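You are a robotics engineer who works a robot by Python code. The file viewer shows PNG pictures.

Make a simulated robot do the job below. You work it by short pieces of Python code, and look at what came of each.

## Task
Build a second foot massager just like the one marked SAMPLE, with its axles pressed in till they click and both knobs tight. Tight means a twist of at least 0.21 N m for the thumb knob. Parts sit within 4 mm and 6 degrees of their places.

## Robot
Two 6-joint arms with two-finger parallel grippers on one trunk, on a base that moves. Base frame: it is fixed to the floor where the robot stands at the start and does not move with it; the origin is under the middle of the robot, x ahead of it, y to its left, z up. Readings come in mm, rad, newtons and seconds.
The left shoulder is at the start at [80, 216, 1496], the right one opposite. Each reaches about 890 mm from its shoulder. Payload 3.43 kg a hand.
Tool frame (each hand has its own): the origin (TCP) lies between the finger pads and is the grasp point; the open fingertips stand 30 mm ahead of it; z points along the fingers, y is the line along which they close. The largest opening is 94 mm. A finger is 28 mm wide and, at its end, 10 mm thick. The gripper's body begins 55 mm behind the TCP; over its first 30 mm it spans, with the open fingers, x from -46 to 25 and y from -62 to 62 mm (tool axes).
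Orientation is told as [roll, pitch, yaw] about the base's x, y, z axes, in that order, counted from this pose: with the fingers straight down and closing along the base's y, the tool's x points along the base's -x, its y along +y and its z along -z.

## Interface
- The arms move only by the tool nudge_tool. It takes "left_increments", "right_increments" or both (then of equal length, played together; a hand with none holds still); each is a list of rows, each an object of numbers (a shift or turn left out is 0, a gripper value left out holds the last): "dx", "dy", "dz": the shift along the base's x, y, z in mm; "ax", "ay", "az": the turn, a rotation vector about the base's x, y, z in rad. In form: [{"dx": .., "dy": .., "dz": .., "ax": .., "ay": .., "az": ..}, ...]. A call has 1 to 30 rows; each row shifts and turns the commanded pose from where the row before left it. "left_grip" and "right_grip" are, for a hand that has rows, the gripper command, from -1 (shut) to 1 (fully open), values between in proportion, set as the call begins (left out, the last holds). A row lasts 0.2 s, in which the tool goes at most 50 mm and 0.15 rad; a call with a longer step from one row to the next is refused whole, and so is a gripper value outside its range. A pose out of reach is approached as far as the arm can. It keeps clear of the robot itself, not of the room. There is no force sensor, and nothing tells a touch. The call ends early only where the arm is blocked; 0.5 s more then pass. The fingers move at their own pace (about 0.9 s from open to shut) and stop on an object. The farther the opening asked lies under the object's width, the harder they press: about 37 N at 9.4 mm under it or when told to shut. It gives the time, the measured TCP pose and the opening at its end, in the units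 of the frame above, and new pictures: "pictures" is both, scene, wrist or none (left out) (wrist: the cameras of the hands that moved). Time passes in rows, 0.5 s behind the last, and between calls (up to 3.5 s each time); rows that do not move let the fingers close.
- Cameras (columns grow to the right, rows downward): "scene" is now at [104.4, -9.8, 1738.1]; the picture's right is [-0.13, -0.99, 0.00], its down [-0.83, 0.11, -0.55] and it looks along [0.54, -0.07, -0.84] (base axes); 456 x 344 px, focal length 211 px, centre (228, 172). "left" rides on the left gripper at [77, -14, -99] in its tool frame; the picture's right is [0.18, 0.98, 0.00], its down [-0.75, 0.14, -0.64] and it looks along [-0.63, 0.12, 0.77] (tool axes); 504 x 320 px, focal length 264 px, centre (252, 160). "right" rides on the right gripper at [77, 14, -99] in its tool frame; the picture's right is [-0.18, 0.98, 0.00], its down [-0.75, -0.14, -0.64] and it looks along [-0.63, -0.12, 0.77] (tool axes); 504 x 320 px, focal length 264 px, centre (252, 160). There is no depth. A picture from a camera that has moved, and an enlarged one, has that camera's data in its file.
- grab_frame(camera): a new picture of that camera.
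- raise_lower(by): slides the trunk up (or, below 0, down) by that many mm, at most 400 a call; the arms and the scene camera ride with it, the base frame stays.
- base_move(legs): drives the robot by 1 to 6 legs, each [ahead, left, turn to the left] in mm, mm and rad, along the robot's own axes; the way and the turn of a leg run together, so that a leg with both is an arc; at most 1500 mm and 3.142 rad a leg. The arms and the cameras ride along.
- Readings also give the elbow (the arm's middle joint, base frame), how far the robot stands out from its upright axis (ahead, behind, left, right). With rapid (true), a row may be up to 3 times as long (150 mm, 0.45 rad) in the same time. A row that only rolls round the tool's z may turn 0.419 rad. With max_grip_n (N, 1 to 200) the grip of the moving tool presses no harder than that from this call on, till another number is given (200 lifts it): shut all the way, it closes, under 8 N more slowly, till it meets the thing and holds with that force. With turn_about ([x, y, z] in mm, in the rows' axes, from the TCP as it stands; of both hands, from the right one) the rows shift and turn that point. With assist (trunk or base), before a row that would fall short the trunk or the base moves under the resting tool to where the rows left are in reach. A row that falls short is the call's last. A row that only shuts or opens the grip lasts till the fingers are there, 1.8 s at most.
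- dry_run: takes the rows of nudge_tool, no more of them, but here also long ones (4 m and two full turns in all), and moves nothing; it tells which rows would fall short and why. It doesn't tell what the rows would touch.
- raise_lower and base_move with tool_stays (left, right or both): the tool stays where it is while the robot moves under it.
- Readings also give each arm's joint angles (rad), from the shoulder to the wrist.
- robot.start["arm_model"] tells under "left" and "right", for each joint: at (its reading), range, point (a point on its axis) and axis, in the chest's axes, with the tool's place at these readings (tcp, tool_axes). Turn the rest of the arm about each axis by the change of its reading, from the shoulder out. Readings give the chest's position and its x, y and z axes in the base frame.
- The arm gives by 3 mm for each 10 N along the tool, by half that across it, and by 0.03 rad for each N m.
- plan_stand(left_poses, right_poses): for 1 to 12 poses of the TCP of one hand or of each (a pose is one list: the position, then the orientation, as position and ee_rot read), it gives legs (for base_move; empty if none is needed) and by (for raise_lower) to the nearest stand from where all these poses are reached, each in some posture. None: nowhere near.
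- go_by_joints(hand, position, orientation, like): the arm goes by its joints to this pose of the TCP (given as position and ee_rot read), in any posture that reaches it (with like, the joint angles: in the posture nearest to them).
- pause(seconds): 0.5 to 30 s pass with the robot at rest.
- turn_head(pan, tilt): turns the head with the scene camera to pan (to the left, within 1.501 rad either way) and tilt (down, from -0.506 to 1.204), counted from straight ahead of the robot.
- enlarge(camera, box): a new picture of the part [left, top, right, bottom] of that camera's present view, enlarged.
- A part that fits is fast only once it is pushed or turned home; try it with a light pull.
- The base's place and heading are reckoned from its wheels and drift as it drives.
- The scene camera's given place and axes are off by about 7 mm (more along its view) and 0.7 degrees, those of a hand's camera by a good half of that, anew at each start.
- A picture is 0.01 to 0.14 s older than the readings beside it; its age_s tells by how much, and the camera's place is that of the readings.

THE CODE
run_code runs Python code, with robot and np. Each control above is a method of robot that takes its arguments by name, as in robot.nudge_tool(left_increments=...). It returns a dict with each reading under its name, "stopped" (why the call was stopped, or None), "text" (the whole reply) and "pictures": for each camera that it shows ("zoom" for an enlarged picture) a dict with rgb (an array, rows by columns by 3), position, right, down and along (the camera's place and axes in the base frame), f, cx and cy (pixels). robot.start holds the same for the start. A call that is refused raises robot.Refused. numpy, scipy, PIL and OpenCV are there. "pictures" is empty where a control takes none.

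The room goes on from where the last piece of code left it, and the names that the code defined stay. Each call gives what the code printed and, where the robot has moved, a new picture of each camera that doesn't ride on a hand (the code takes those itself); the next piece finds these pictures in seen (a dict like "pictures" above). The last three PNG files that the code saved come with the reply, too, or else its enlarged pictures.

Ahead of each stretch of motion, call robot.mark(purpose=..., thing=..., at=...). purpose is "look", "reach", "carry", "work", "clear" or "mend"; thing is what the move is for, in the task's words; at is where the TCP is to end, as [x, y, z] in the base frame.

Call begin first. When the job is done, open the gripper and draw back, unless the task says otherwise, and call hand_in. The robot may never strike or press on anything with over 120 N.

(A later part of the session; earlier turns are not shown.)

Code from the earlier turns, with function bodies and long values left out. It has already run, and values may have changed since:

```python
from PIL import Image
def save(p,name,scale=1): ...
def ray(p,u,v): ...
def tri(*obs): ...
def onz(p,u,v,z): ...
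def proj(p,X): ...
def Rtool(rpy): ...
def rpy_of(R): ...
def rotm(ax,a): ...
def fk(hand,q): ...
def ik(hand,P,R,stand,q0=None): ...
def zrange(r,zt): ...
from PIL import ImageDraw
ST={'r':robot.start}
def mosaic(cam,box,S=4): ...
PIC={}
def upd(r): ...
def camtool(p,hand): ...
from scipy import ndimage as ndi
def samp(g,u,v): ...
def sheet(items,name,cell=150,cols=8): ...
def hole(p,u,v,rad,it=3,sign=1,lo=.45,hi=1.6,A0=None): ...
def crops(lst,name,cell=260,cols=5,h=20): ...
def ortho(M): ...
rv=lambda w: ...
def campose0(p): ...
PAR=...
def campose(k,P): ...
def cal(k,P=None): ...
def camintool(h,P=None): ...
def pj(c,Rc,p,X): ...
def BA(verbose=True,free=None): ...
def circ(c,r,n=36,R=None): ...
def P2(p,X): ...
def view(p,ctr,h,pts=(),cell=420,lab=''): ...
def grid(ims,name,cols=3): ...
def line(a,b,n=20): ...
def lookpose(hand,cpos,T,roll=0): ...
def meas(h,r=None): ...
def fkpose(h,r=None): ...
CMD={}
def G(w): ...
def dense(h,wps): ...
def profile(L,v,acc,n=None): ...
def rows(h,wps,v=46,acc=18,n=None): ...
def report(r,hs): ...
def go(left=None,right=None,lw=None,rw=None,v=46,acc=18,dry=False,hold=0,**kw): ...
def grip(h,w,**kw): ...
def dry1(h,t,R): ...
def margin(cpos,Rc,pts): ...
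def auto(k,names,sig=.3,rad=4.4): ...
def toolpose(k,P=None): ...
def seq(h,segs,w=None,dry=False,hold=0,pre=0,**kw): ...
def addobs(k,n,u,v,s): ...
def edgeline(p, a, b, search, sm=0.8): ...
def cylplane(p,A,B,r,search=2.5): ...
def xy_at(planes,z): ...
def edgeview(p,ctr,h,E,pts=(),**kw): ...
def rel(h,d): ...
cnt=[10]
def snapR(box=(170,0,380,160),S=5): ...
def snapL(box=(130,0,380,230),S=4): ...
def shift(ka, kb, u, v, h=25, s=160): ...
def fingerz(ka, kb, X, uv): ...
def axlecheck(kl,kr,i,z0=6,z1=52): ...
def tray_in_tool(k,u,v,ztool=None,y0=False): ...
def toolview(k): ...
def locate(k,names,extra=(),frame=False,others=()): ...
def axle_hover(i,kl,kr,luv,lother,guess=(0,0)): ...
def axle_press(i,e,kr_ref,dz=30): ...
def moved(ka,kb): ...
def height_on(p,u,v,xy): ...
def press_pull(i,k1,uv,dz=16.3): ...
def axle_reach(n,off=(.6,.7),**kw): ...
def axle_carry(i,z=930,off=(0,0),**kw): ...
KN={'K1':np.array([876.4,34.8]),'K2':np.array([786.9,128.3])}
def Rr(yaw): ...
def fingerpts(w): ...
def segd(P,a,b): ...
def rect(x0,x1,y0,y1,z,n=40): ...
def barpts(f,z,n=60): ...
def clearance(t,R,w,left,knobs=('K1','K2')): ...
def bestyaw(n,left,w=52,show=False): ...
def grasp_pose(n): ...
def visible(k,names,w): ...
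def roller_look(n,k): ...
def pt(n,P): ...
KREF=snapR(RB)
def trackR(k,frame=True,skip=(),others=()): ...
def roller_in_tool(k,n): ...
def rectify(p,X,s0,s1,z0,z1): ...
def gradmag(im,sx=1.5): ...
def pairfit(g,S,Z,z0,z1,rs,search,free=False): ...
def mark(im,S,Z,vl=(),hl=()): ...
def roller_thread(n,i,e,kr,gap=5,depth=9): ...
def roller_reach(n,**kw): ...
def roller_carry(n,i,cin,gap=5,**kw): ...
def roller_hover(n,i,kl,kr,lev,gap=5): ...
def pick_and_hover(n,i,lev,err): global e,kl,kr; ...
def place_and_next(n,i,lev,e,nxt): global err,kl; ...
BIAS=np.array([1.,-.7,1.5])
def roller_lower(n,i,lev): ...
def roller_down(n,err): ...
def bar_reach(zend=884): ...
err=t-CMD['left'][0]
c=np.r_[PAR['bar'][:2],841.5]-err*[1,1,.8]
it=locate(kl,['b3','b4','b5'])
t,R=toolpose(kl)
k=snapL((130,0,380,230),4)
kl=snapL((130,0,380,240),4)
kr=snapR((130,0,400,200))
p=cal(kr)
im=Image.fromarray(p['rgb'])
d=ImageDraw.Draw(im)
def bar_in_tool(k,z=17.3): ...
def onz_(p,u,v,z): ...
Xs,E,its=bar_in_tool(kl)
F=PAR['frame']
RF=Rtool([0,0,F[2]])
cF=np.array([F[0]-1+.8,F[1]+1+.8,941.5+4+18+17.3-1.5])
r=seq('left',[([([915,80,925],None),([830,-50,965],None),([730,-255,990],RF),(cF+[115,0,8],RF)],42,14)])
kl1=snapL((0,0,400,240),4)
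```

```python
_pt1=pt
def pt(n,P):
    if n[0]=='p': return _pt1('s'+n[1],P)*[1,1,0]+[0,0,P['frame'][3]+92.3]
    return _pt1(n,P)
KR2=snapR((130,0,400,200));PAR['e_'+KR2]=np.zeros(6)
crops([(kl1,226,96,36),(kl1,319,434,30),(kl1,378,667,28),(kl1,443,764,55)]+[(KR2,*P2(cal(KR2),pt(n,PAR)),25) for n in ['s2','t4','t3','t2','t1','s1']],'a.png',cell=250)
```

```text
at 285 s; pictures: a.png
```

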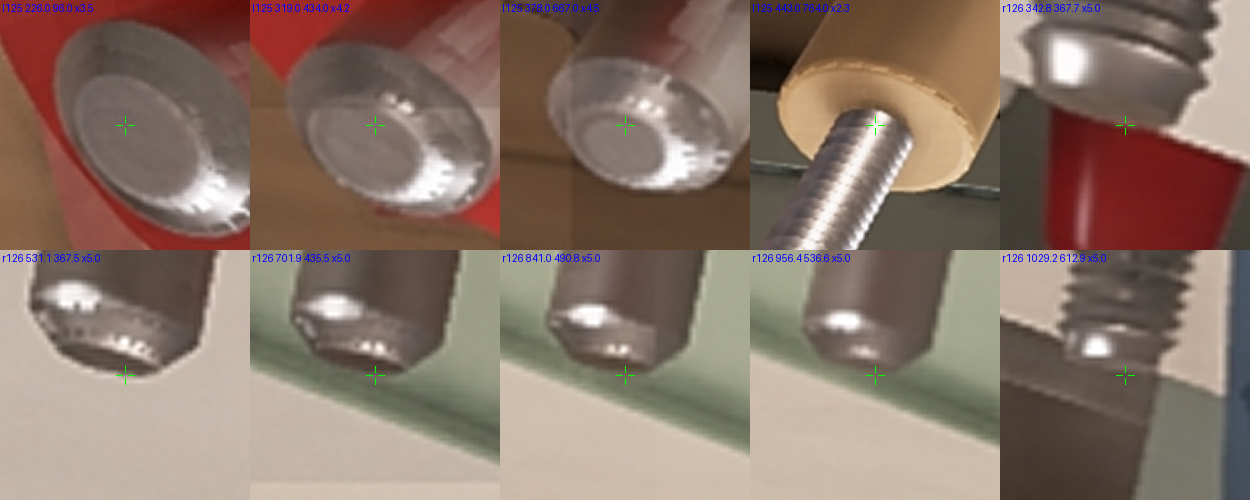

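```python
REFPX2=dict(s2=(339.2,364.1),t4=(528.1,364.1),t3=(699.7,432.9),t2=(838.8,488.2),t1=(954.8,534.2),s1=(1027.2,611.4))
locate(KR2,[],[(n,*q,.8) for n,q in REFPX2.items()])
pl_=cal(kl1) if 'e_'+kl1 in PAR else (PAR.setdefault('e_'+kl1,np.zeros(6)),cal(kl1))[1]
locate(kl1,[],[('t2',229,100.5,1),('t3',319.3,438,1),('t4',377,671.5,1),('p2',443.5,765,1.5)],frame=True,others=[KR2])
print(PAR['frame'],PAR['e_'+kl1],PAR['e_'+KR2]);t,R=toolpose(kl1);print('tool',t,rpy_of(R),'cmd',CMD['left'][0],rpy_of(CMD['left'][1]),'fk',fkpose('left')[0])
Xs,E,its=bar_in_tool(kl1,16.5);print(np.round(Xs,2),np.linalg.norm(Xs[0]-Xs[1]),np.round(E,2))
ys=np.array([Xs[0],Xs[1],(E[0][0]+E[1][0])/2,(E[0][1]+E[1][1])/2]);sl,y0=np.polyfit(ys[:,0],ys[:,1],1);BC=np.array([(Xs[0][0]+Xs[1][0])/2,y0,16.5]);print('bar in tool',BC,sl)
def barholes(t,R): return np.array([t+R@(BC+[s,s*sl,0]) for s in (126,-126)])
print(barholes(t,R),pt('s1',PAR),pt('s2',PAR))
pl_=cal(kl1);a,b=edgeline(pl_,np.array([633.,5]),np.array([650.,530]),5);print('base edge',onz(pl_,*a,819),onz(pl_,*b,819))
```

```text
rms 0.29 big []
rms 0.57 big []
[ 562.47890675 -362.56959705   -1.58229222  818.997636  ] [-0.00083162  0.35806663 -0.7585872   0.34742299 -0.15235505 -0.25490939] [ 0.00627869 -0.12435664  0.37322095 -0.03623898 -0.21107883  0.11956785]
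tool [ 678.3174972  -361.02537894  990.08426097] [-0.00176175  0.00289608 -1.58218605] cmd [ 677.30388131 -359.68568882  987.3       ] [ 0.          0.         -1.58175157] fk [ 677.92685918 -360.41558018  988.83636637]
[[ 25.98   0.33  16.5 ]
 [-27.72   0.15  16.5 ]] 53.699351396832995 [[[ 54.96  25.27  16.5 ]
  [ 19.96  25.19  16.5 ]]

 [[ 55.03 -24.69  16.5 ]
  [ 20.02 -24.74  16.5 ]]]
bar in tool [-0.87005025  0.21511199 16.5       ] 0.0018773900775597902
[[ 680.16576573 -235.86109879  973.94594627]
 [ 676.8225598  -487.83831084  973.21696786]] [ 563.92890403 -236.44338993  941.83144847] [ 561.02890946 -488.69580416  941.83144847]
base edge [ 588. -336.  819.] [ 586.2 -477.6  819. ]
at 285 s; pictures: none, as the robot has not moved
```

```python
Rn=rv([0,0,.001])@CMD['left'][1];c=rel('left',[-116.0,-.7,-10])
robot.mark(purpose='carry',thing='top bar onto the studs',at=list(c))
r=seq('left',[([(c+[0,0,9],Rn)],24,9),([(c,None)],4,4)])
kr=snapR((130,0,400,200));save(PIC[kr],'c.png');kl=snapL((0,0,400,240),4);save(PIC[kl],'b.png')
cnt[0]+=1;ks='s%d'%cnt[0];PIC[ks]=mosaic('scene',[228,185,330,240],6);save(PIC[ks],'a.png',2)
```

```text
left t 287.3 cmd [ 561.3 -360.4  977.3] meas-cmd [ 2.3 -1.3  3.5] fk-cmd [ 0.8 -0.1  2. ] rot [ 2.  2. -2.] w 49.5 chest z 1471.8 q [-0.599, 0.239, 0.0, 1.623, 0.0, -1.866, -0.456]
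at 287 s; pictures: scene, c.png, b.png, a.png
```

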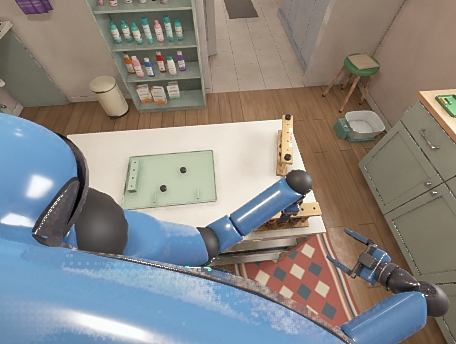

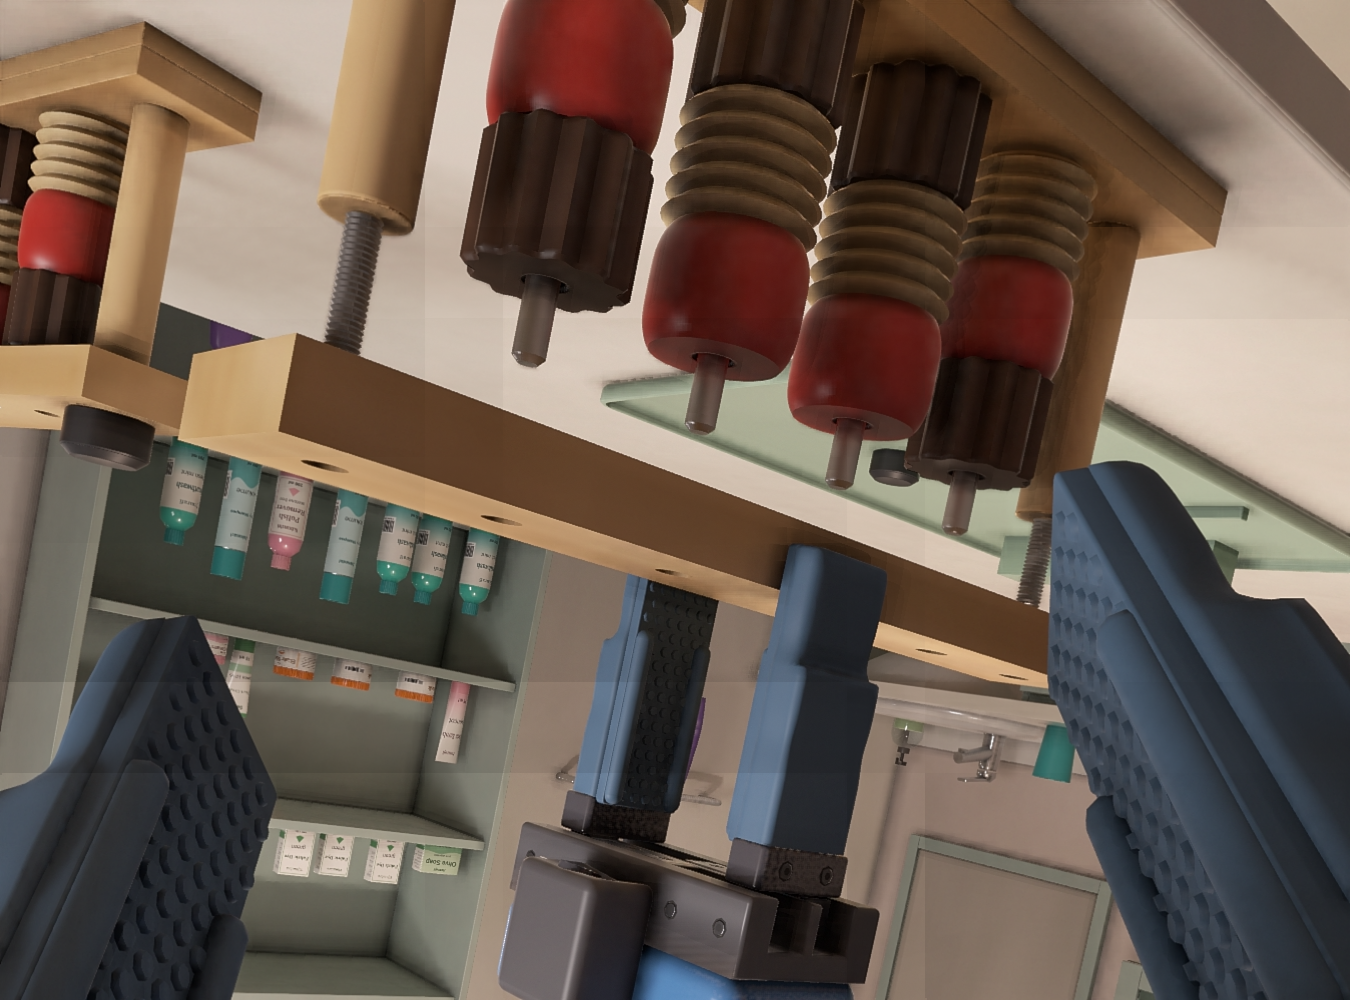

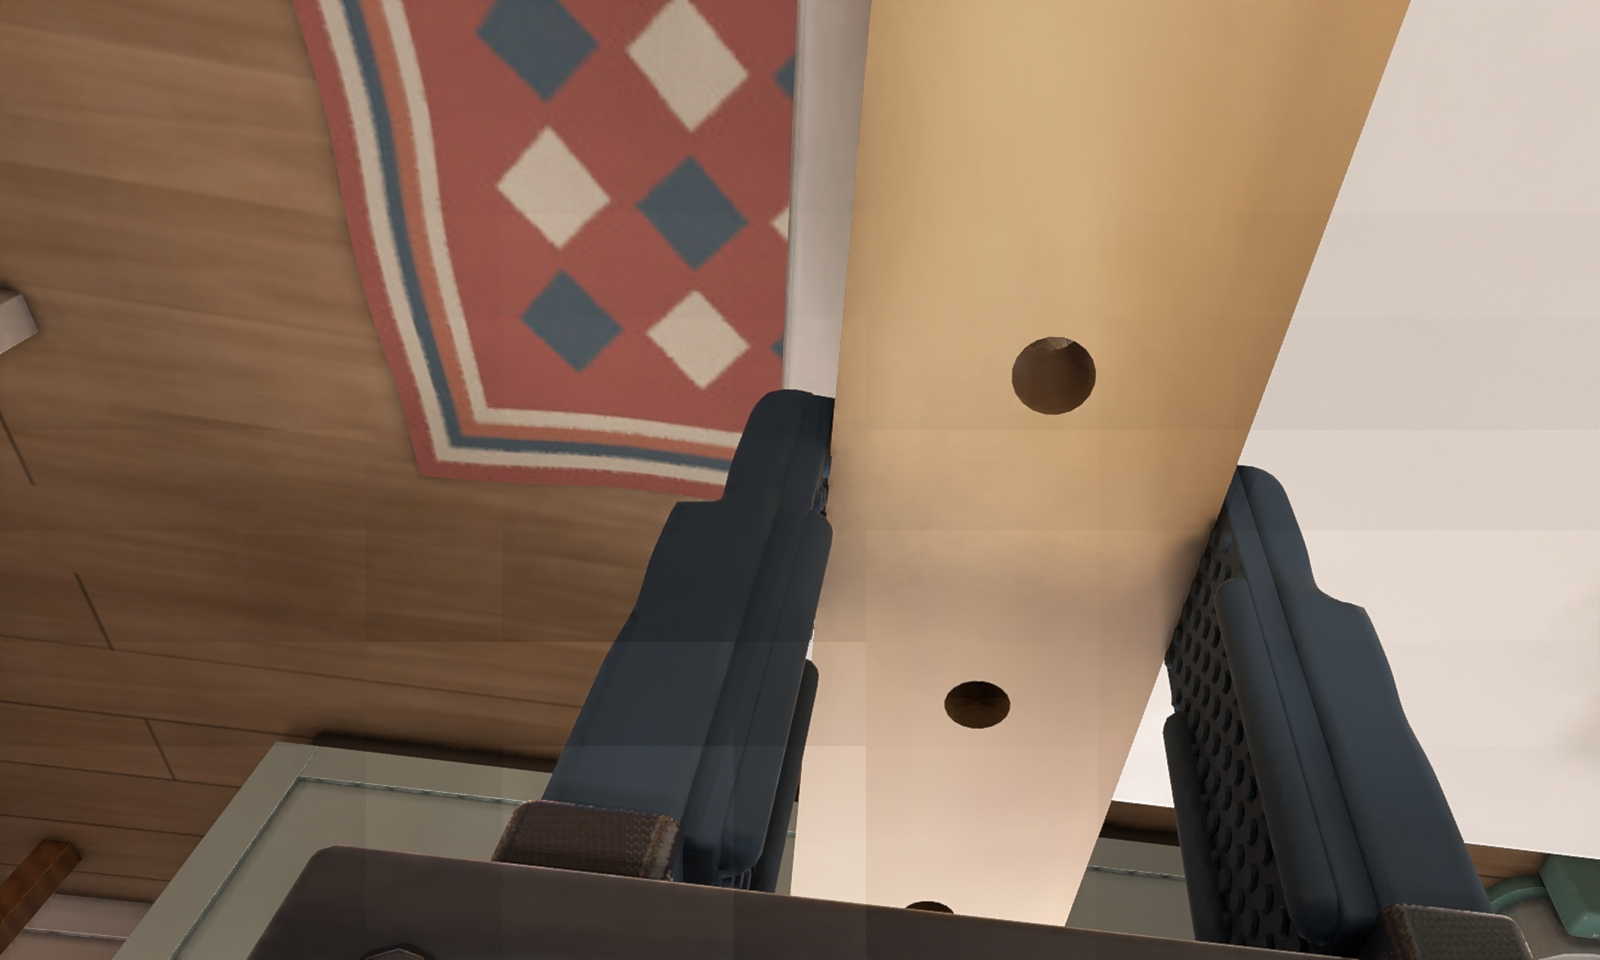

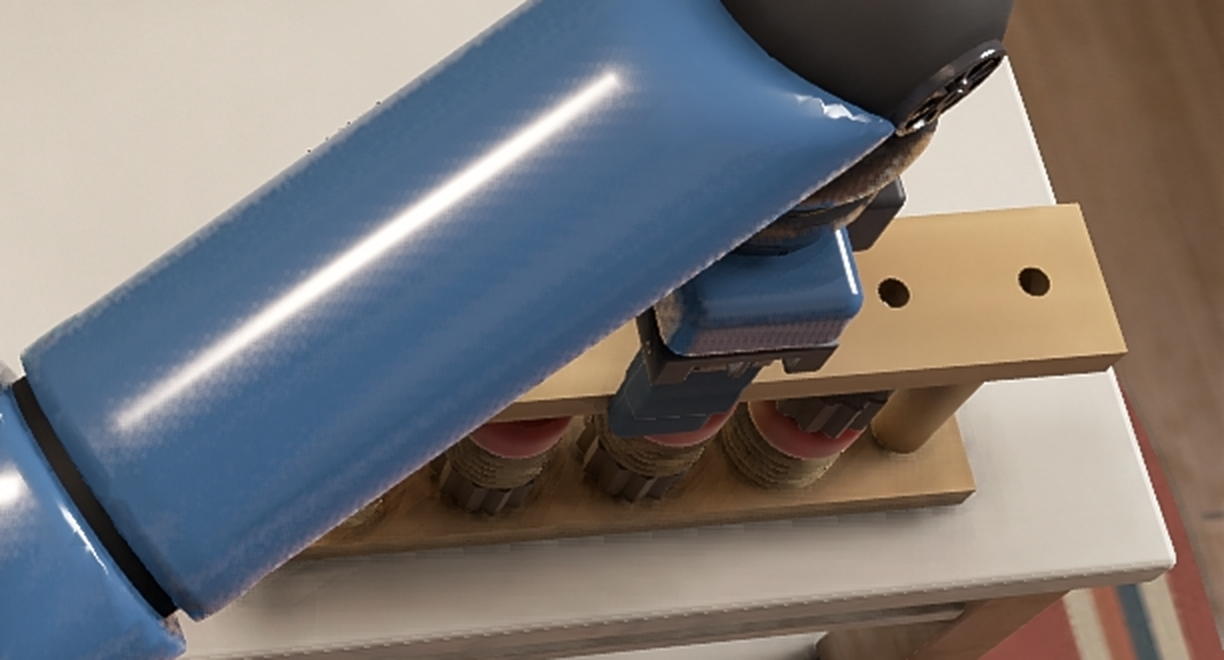

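```python
def bar_measure(kr,ztop,names=('s1','t1','t3','t4','s2')):
    ex=[]
    for n in ('t4','t3','t2','t1'):
        q=np.array(REFPX2[n]);d,m=shift(KR2,kr,q[0]+2,q[1]-14,18,15)
        if m>.7: ex.append((n,*(q+d),1.))
    locate(kr,[],ex);p=cal(kr);A=[];b=[];ims=[];F=PAR['frame']
    for n in names:
        T=pt(n,PAR)*[1,1,0]+[0,0,F[3]];im,e,S,Z=rectify(p,T,-14,14,88,152);g=gradmag(im)
        a,r1=pairfit(g,S,Z,96,104 if n[0]=='t' else 108,np.arange(3.3,4.3,.06),2.5)
        L=np.log(im.astype(float)@[.6,.3,.1]+25);zz=ztop-F[3];sel=np.abs(Z-zz)<3
        dk=ndi.gaussian_filter(L,(8,16))-ndi.gaussian_filter(L,(1.5,10));j=np.argmax((dk*(np.abs(S)<4)[None]).max(1)*sel)
        c,r2=pairfit(gradmag(im,2),S,Z,Z[j]-.3,Z[j]+.3,np.arange(3.8,4.7,.06),3)
        o=(T[:2]-F[:2]);A.append([e[0],e[1],e[:2]@[-o[1],o[0]]]);b.append(c-a);print(n,'pin %.2f hole %.2f r %.1f z %.1f'%(a,c,r2,Z[j]),np.round(e[:2],2))
        ims.append(mark(im,S,Z,[(a-r1,96,108,(0,255,0)),(a+r1,96,108,(0,255,0)),(c-4.5,Z[j]-4,Z[j]+4,(0,255,255)),(c+4.5,Z[j]-4,Z[j]+4,(0,255,255))],(122.8,)))
    grid(ims,'a.png',5);return np.array(A),np.array(b)
A,b=bar_measure(kr,963)
print('free',np.linalg.lstsq(A,b,rcond=None)[0])
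yawm=ST['r']['left_ee_rot'][2]-sl-PAR['frame'][2];print('yaw from readings',yawm)
W=np.vstack([A/.15,[0,0,1/.0015]]);x=np.linalg.lstsq(W,np.r_[b/.15,yawm/.0015],rcond=None)[0];print(x,b-A@x,np.sqrt(np.diag(np.linalg.inv(W.T@W))))
PAR['e_'+kl]=np.zeros(6);t,R=toolpose(kl);print('readings:',barholes(t,R)-[pt('s1',PAR),pt('s2',PAR)],'fk',barholes(fkpose('left')[0]+[.4,-.6,1.2],R)-[pt('s1',PAR),pt('s2',PAR)])
```

```text
rms 0.15 big []
s1 pin 0.56 hole 0.00 r 3.8 z 144.9 [ 0.81 -0.58]
t1 pin 0.31 hole -0.94 r 4.4 z 144.8 [ 0.78 -0.63]
t3 pin 0.06 hole -0.38 r 4.2 z 144.3 [ 0.64 -0.77]
t4 pin 0.06 hole -0.94 r 4.6 z 144.1 [ 0.53 -0.85]
s2 pin -0.19 hole -1.06 r 4.6 z 143.8 [ 0.41 -0.91]
free [0.1112333  1.16268443 0.00238504]
yaw from readings -0.0025851700683334755
[-0.92294373  0.34702946 -0.00194803] [ 0.18876349 -0.43825748  0.45215743 -0.13282012 -0.07601311] [0.42627347 0.34790693 0.00140056]
readings: [[ 1.08797498  0.27559535 23.2791108 ]
 [ 0.20816029  0.55792407 22.27269183]] fk [[ 0.69103612  0.52784686 22.69053623]
 [-0.18877856  0.81017558 21.68411725]]
at 287 s; pictures: a.png
```

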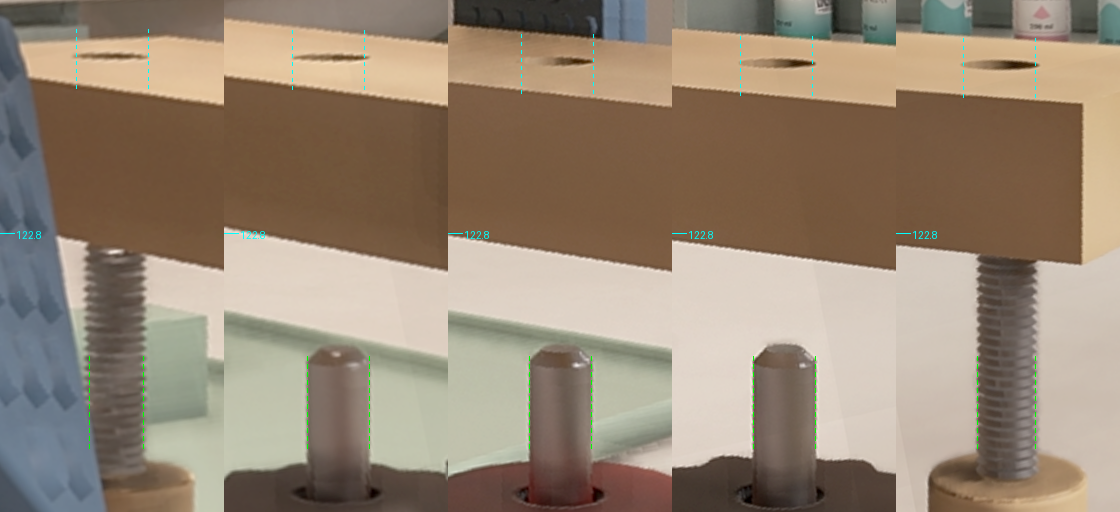

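```python
PAR['e_'+ks]=np.zeros(6);p=cal(ks);F=PAR['frame'];T=pt('s2',PAR)*[1,1,0]+[0,0,F[3]]
im,e,S,Z=rectify(p,T,-25,25,-15,165);g=gradmag(im,3)
a,r1=pairfit(g,S,Z,4,40,np.arange(9.6,10.4,.1),3)
q=P2(p,T+[0,0,144]);cc,Ah,_=hole(p,1034/2,282/2,7.5);o,d=ray(p,*cc);nrm=np.array([-e[1],e[0],0]);Y=o+d*((T-o)@nrm)/(d@nrm)
print(e,'post',a,r1,'hole',(Y-T)@e,'z',Y[2]-T[2])
mark(im,S,Z,[(a-r1,0,60,(0,255,0)),(a+r1,0,60,(0,255,0)),(a,120,160,(0,255,255))]).resize((200,720)).save('a.png')
```

```text
[-0.80262713 -0.59648109  0.        ] post -0.4375 9.6 hole -0.8599571942199906 z 142.88383571097245
at 287 s; pictures: a.png
```

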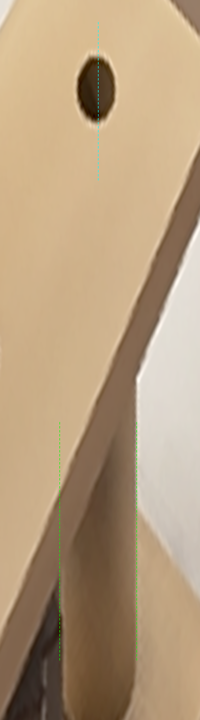

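```python
c=rel('left',[.2,-.9,-9.5]);robot.mark(purpose='carry',thing='top bar onto the studs',at=list(c))
kr0=kr;kl0=kl;r=seq('left',[([(c+[0,0,8],None),(c,None)],2.5,2)])
kr=snapR((130,0,400,200));kl=snapL((200,60,320,200),4)
A,b=bar_measure(kr,954);print('studs px',shift(kr0,kr,365,215,25,20)[0],shift(kr0,kr,1030,515,18,20)[0])
print(bar_in_tool(snapL((130,0,380,240),4),16.9)[0])
```

```text
left t 288.5 cmd [ 561.5 -361.3  967.8] meas-cmd [3.  0.1 2.7] fk-cmd [ 0.5 -0.2  1.8] rot [ 2.  2. -2.] w 49.5 chest z 1471.8 q [-0.6, 0.237, 0.0, 1.595, 0.0, -1.836, -0.456]
rms 0.17 big []
s1 pin 0.56 hole 0.50 r 4.6 z 135.6 [ 0.81 -0.58]
t1 pin 0.31 hole 0.00 r 4.5 z 135.4 [ 0.78 -0.63]
t3 pin 0.12 hole 0.69 r 4.1 z 134.9 [ 0.64 -0.77]
t4 pin 0.06 hole 0.12 r 4.7 z 134.7 [ 0.53 -0.85]
s2 pin -0.25 hole 0.06 r 4.6 z 134.6 [ 0.41 -0.91]
studs px [0.24736191 0.13410036] [-0.13358045 -0.03187599]
[array([26.04272167,  0.29476847, 16.9       ]), array([-28.10727949,   0.20984847,  16.9       ])]
at 289 s; pictures: scene, a.png
```

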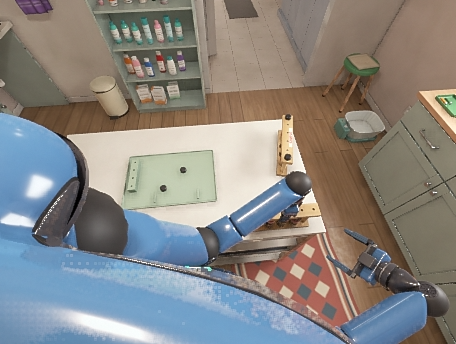

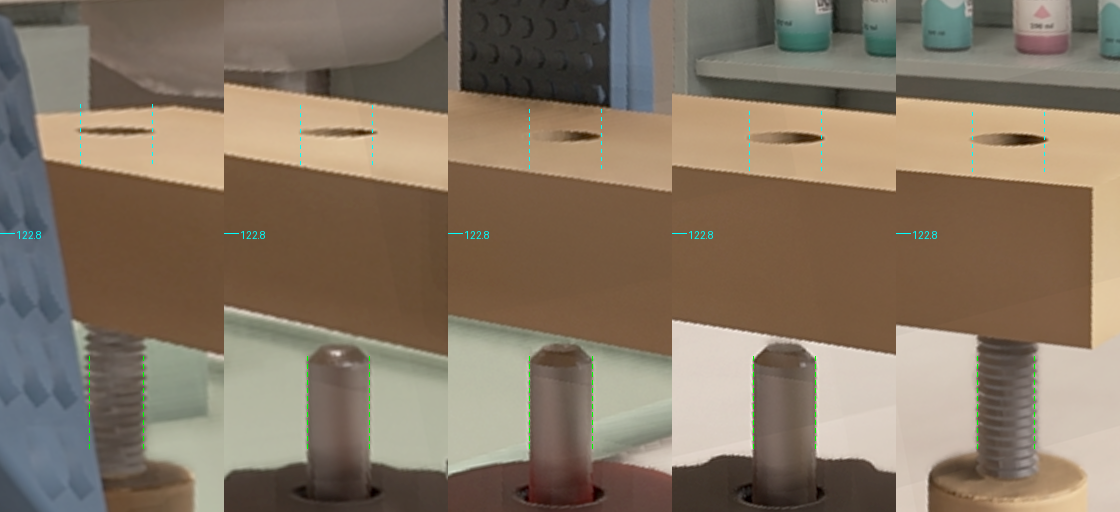

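```python
c=rel('left',[0,.1,-26]);robot.mark(purpose='carry',thing='top bar onto the posts',at=list(c))
kr0=kr;r=seq('left',[([(c,None)],4.5,3)])
kr=snapR((130,0,400,200));save(PIC[kr],'c.png');kl=snapL((130,0,380,240),4);save(PIC[kl],'b.png')
print('post px',shift(kr0,kr,380,100,45,20)[0],shift(kr0,kr,1210,215,30,20)[0])
```

```text
left t 290.3 cmd [ 561.5 -361.2  941.8] meas-cmd [ 1.7 -0.2  4.5] fk-cmd [ 1.5 -0.1  5.3] rot [ 0.  1. -2.] w 49.5 chest z 1473.4 q [-0.599, 0.229, 0.0, 1.529, 0.0, -1.759, -0.457]
post px [  0.10902891 -13.18858132] [-0.94224788 -0.65623194]
at 290 s; pictures: scene, c.png, b.png
```

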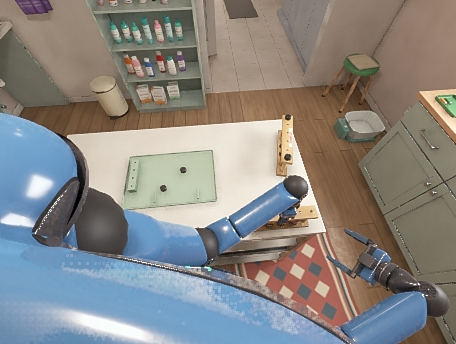

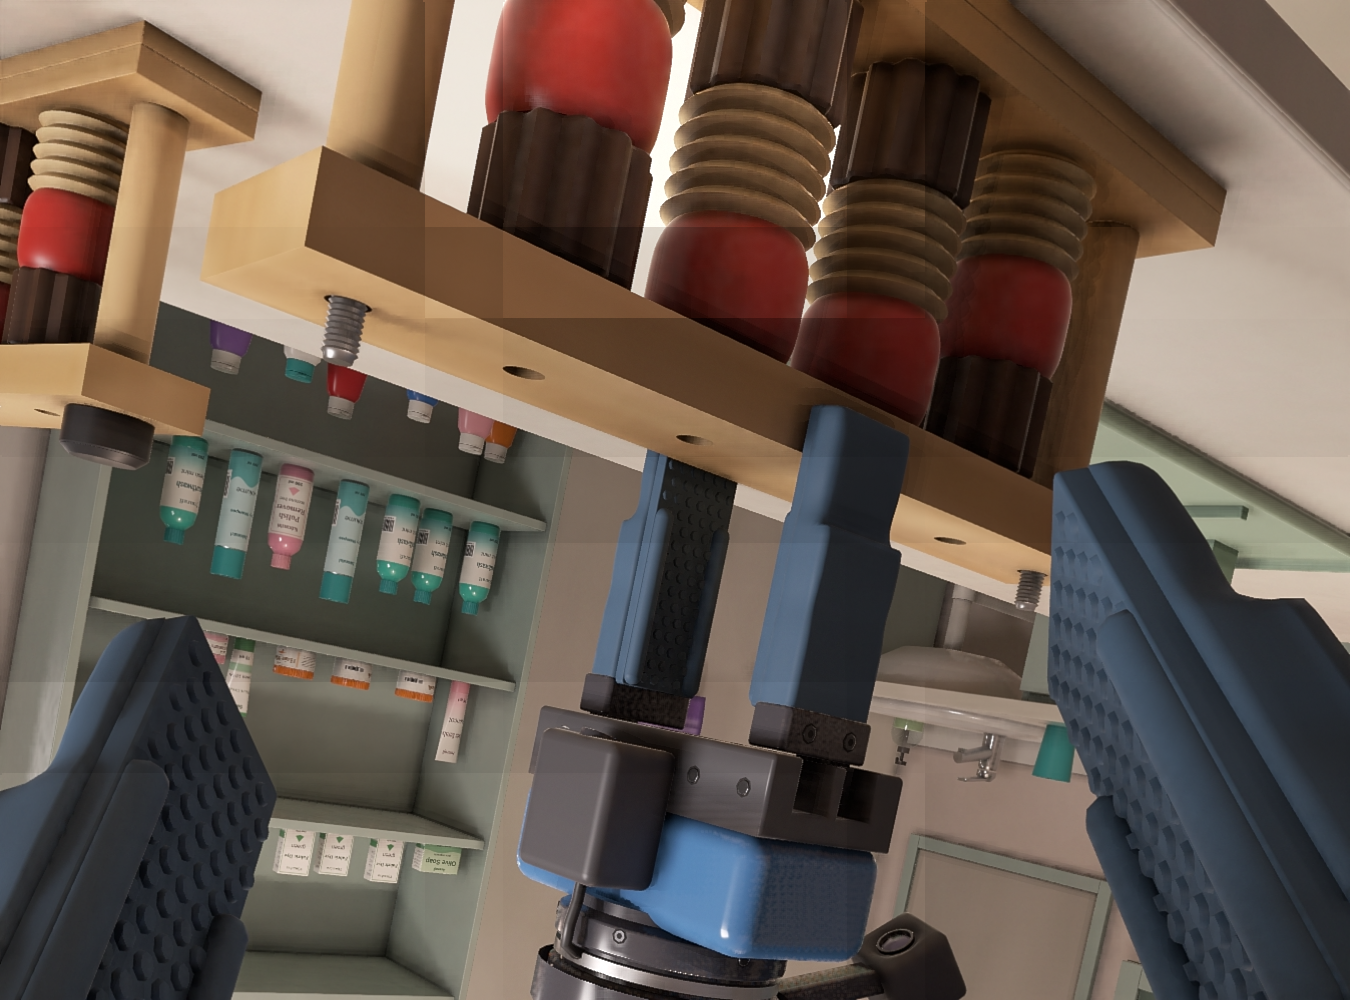

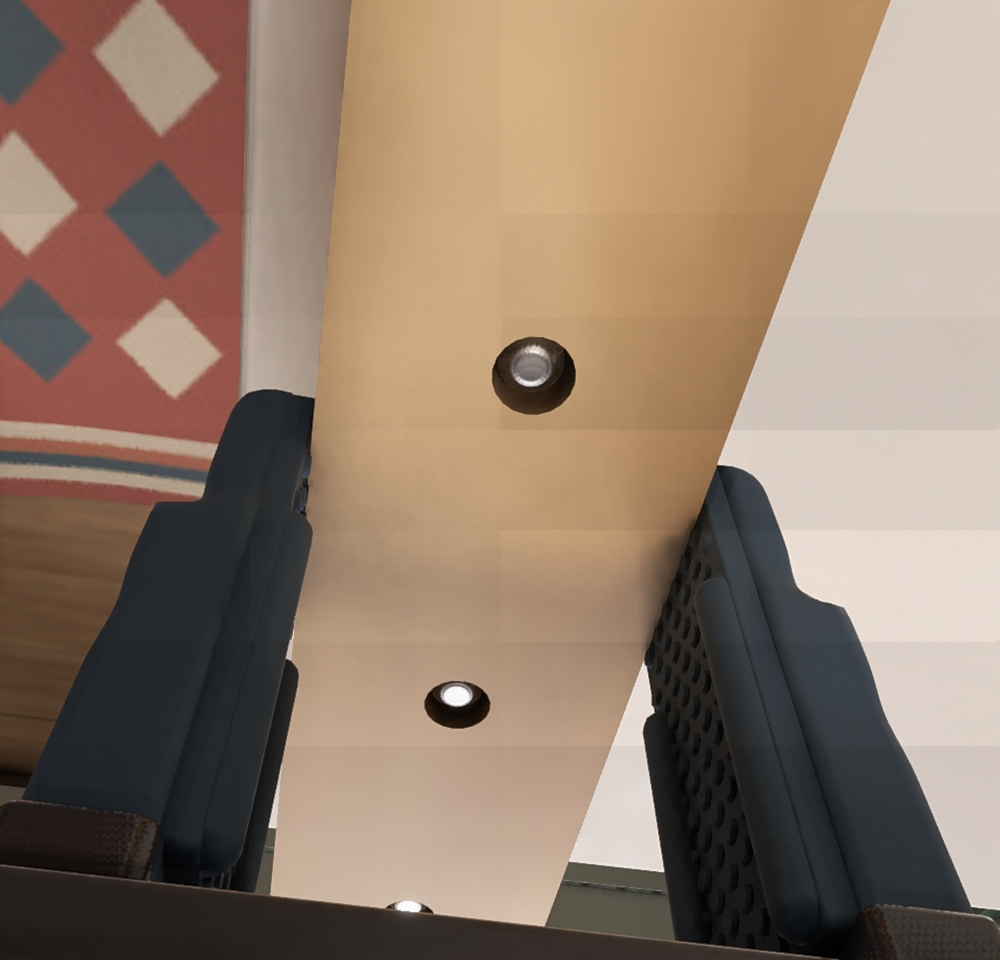

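```python
robot.mark(purpose='clear',thing='top bar',at=list(CMD['left'][0]))
grip('left',64)
p=CMD['left'][0];c=np.r_[KN['K1'],872]-BIAS
robot.mark(purpose='reach',thing='first knob',at=list(c))
r=seq('left',[([([p[0],p[1],985],None)],28,16),([([p[0]+70,p[1]+20,988],[0,0,-1.35]),([790,-150,945],[0,0,-.7]),(c+[0,0,22],[0,0,0])],44,15),([(c,None)],12,9)],w=64)
kl=snapL((0,0,504,240),3);save(PIC[kl],'b.png')
KR3=snapR((130,0,400,200));save(PIC[KR3],'c.png')
```

```text
left t 291.4 cmd [ 561.5 -361.2  941.8] meas-cmd [ 1.7 -0.1  3.1] fk-cmd [1.3 0.7 2.5] rot [-0. -1. -2.] w 64.4 chest z 1473.2 q [-0.599, 0.225, 0.0, 1.527, 0.0, -1.752, -0.456]
left t 296.3 cmd [875.4  35.5 870.5] meas-cmd [ 2.3 -1.8  2. ] fk-cmd [ 1.6 -2.2  2.7] rot [ 1. -2.  0.] w 64.4 chest z 1473.5 q [0.531, 0.461, 0.0, 0.949, 0.0, -1.408, -0.005]
at 296 s; pictures: scene, b.png, c.png
```

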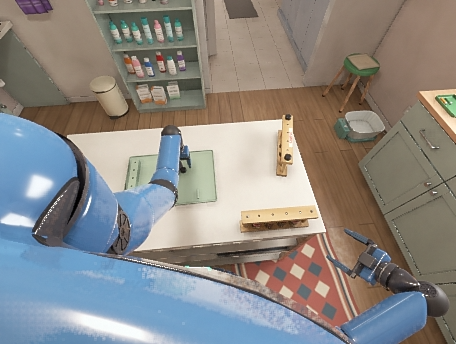

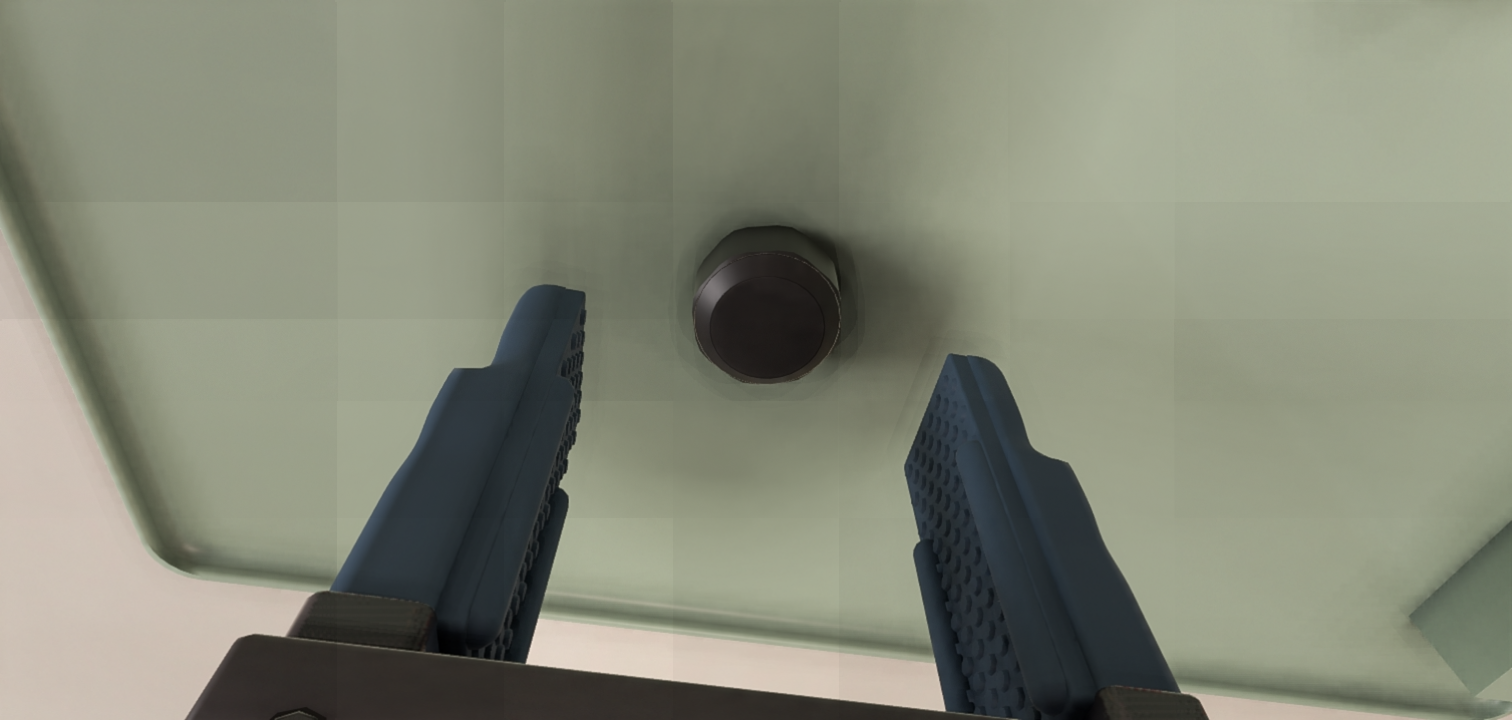

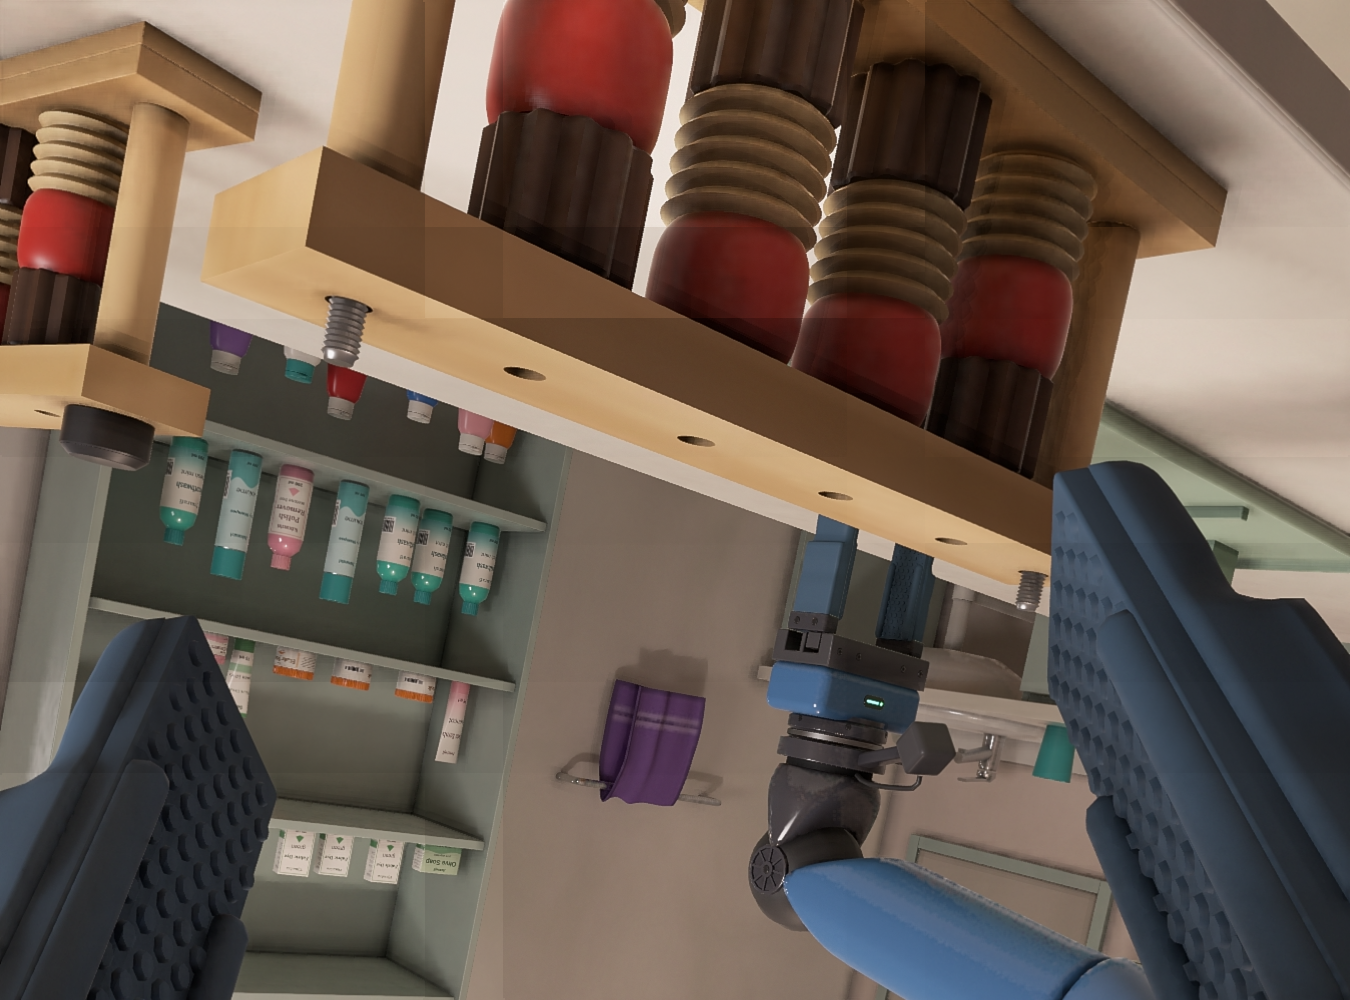

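```python
PAR['e_'+kl]=np.zeros(6);p=cal(kl);p46=cal('l46');p53=cal('l53')
X,res=tri((p,767,326),(p46,983,100),(p53,765,438),(cal('l1'),1481,314));print(X,res)
ims=[view(q,[X[0],X[1],814],24,[circ([X[0],X[1],X[2]],12.5),circ([X[0],X[1],X[2]-3],16),circ([X[0],X[1],806],16)]) for q in (p,p53)]
ims.append(view(cal('r2s'if 'e_r2s' in PAR else KREF) if False else cal(KREF),[X[0],X[1],814],24,[circ(X,12.5),circ(X-[0,0,3],16),circ([X[0],X[1],806],16)]))
grid(ims,'a.png')
t,R=toolpose(kl);print(t,t-CMD['left'][0],onz(p,767,326,X[2]))
```

```text
[877.6  35.6 821.1] [1.1, 1.0, 1.0, 2.9]
[878.05410918  33.82140004 872.34904728] [ 2.65410918 -1.67859996  1.84904728] [878.8  36.  821.1]
at 296 s; pictures: a.png
```

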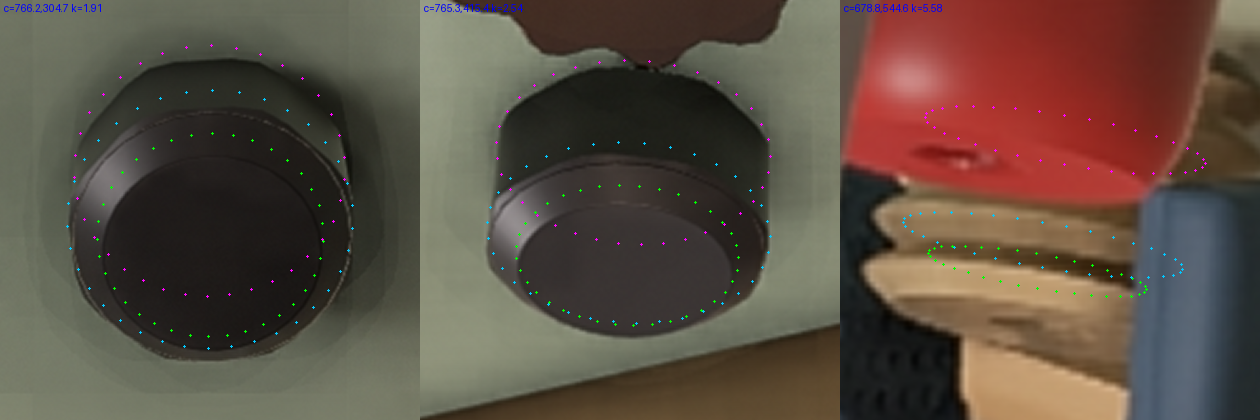

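```python
def knob_fit(p,c0,zring,show=True):
    # fit a level 12-gon (its far and side outline at the chamfer ring) and the top circle
    Xt=np.r_[c0,zring+3];q=P2(p,Xt);J=np.array([P2(p,Xt+[12,0,0])-q,P2(p,Xt+[0,12,0])-q]).T
    L=np.log(p['rgb'].astype(float)+15);g=np.sqrt(sum(ndi.gaussian_gradient_magnitude(L[...,c],1.)**2 for c in range(3)));g=np.sqrt(g)
    def poly(x,z,ph,R=16):
        a=ph+np.arange(13)*np.pi/6;V=np.stack([x[0]+R*np.cos(a),x[1]+R*np.sin(a),z+0*a],1);return np.vstack([line(V[i],V[i+1],8) for i in range(12)])
    v=np.r_[np.array(c0)-p['position'][:2]];v/=np.linalg.norm(v)
    def sc(x):
        A=poly(x,zring,x[2]);B=poly(x,zring-x[3],x[2]);A=A[(A[:,:2]-x[:2])@v>-2];B=B[(B[:,:2]-x[:2])@v<-5]
        Q=P2(p,np.vstack([A,B]));return samp(g,Q[:,0],Q[:,1]).mean()
    best=max((sc([c0[0]+dx,c0[1]+dy,ph,hh]),c0[0]+dx,c0[1]+dy,ph,hh) for dx in np.arange(-2,2.1,.4) for dy in np.arange(-2,2.1,.4) for ph in np.arange(0,np.pi/6,.09) for hh in (12,13,14))
    from scipy.optimize import minimize
    x0=np.array(best[1:]);x=minimize(lambda x:-sc(x),x0,method='Nelder-Mead',options=dict(initial_simplex=np.vstack([x0,x0+np.diag([.2,.2,.04,.4])]))).x
    if show: grid([view(p,[x[0],x[1],zring-5],24,[poly(x,zring,x[2]),poly(x,zring-x[3],x[2]),circ([x[0],x[1],zring+3],12)],cell=500)],'a.png')
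    return x
x=knob_fit(p,[878,35.9],819.3);print(x)
```

```text
[878.89176971  35.87152153   0.27687827  14.42260032]
at 296 s; pictures: a.png
```

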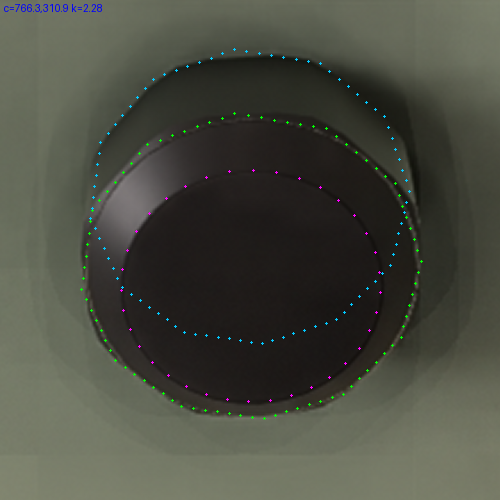

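```python
c=rel('left',[.5,2.0,-34.6]);robot.mark(purpose='reach',thing='first knob',at=list(c))
r=seq('left',[([(c,None)],10,7)],w=44)
k0=snapL((190,50,330,170),6)
def flat_view(k):
    # tool frame turned so that z is up
    tv=toolview(k);M=np.diag([-1.,1,-1])
    for n in ('position','right','down','along'): tv[n]=M@tv[n]
    return tv
tv=flat_view(k0);t,R=toolpose(k0) if 'e_'+k0 in PAR else (PAR.setdefault('e_'+k0,np.zeros(6)),toolpose(k0))[1];print(t,fkpose('left')[0])
x=knob_fit(tv,[0,0],820-t[2]);print(x)
```

```text
left t 297.6 cmd [875.9  37.5 835.9] meas-cmd [ 1.8 -2.   2.7] fk-cmd [-0.2 -0.7  2.6] rot [ 1. -2.  0.] w 44.2 chest z 1473.4 q [0.538, 0.51, 0.0, 0.752, 0.0, -1.26, -0.01]
[876.99963855  35.53932139 838.73698864] [875.70320491  36.8060628  838.52545481]
[ 1.20572125 -0.7262349  -0.01458394 13.72360848]
at 298 s; pictures: scene, a.png
```

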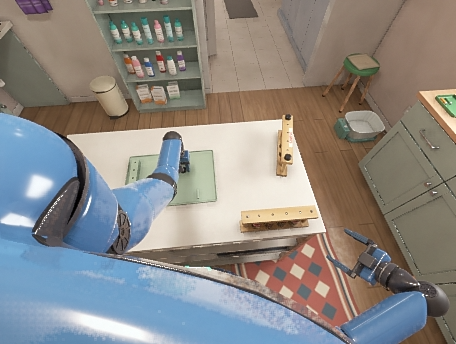

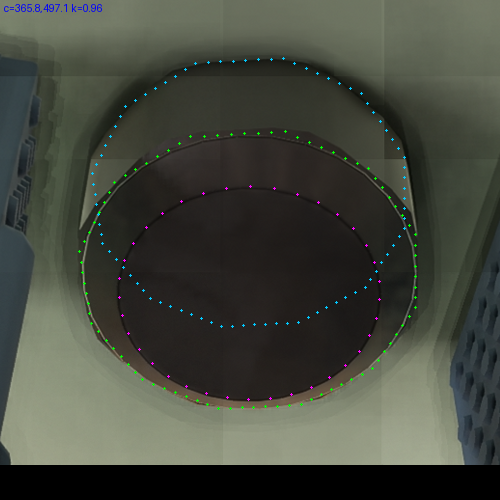

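```python
grip('left',0,max_grip_n=22)
k0=snapL((190,50,330,170),6);PAR['e_'+k0]=np.zeros(6);ZRING=820-838.6
x=knob_fit(flat_view(k0),[1,0],ZRING);print(x);KIN=np.array([-x[0],x[1],-ZRING+13.8]);print('knob bottom in tool',KIN)
def knob_carry(s,yaw,gap=4,**kw):
    p=CMD['left'][0];y0=rpy_of(CMD['left'][1])[2];R=Rtool([0,0,yaw]);c=pt(s,PAR)+[0,0,gap]-R@KIN-[1.2,-.7,2.0]
    robot.mark(purpose='carry',thing='knob onto the stud',at=list(c))
    a=p+[0,0,40];b=c+[75,20,13];m=.5*(a+b);m[2]=a[2]+70
    sh=np.array([375,33]);rad=np.linalg.norm(m[:2]-sh)
    if rad<400: m[:2]=sh+(m[:2]-sh)*400/rad
    return seq('left',[([(a,None)],22,16),([(m,[0,0,(y0+yaw)/2]),(b,[0,0,yaw-.1]),(c+[0,0,11],R)],46,15),([(c,None)],6,5)],**kw)
r=knob_carry('s2',1.6)
if r: print(r['text'].split('left joints allow')[1].split('\n')[0]);kl=snapL((100,0,400,230),4);save(PIC[kl],'b.png');kr=snapR((130,0,400,200));save(PIC[kr],'c.png')
```

```text
left t 299.3 cmd [875.9  37.5 835.9] meas-cmd [ 2.3 -2.5  3.2] fk-cmd [ 0.7 -1.7  3.5] rot [ 1. -2.  0.] w 30.6 chest z 1473.5 q [0.536, 0.515, 0.0, 0.745, 0.0, -1.258, -0.01]
[ 1.09483793  0.38489467  0.18639961 14.08483263]
knob bottom in tool [-1.09483793  0.38489467 32.4       ]
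left t 304.3 cmd [ 560.2 -489.1  976.2] meas-cmd [ 3.1 -0.3  2.2] fk-cmd [ 0.6 -1.   2.7] rot [-1.  5. -0.] w 30.6 chest z 1473.5 q [-0.698, 0.597, 0.0, 1.056, 0.005, -1.653, 2.827]
 a turn about the tool's z of: [5.76, -0.175]
at 304 s; pictures: scene, a.png, b.png, c.png
```

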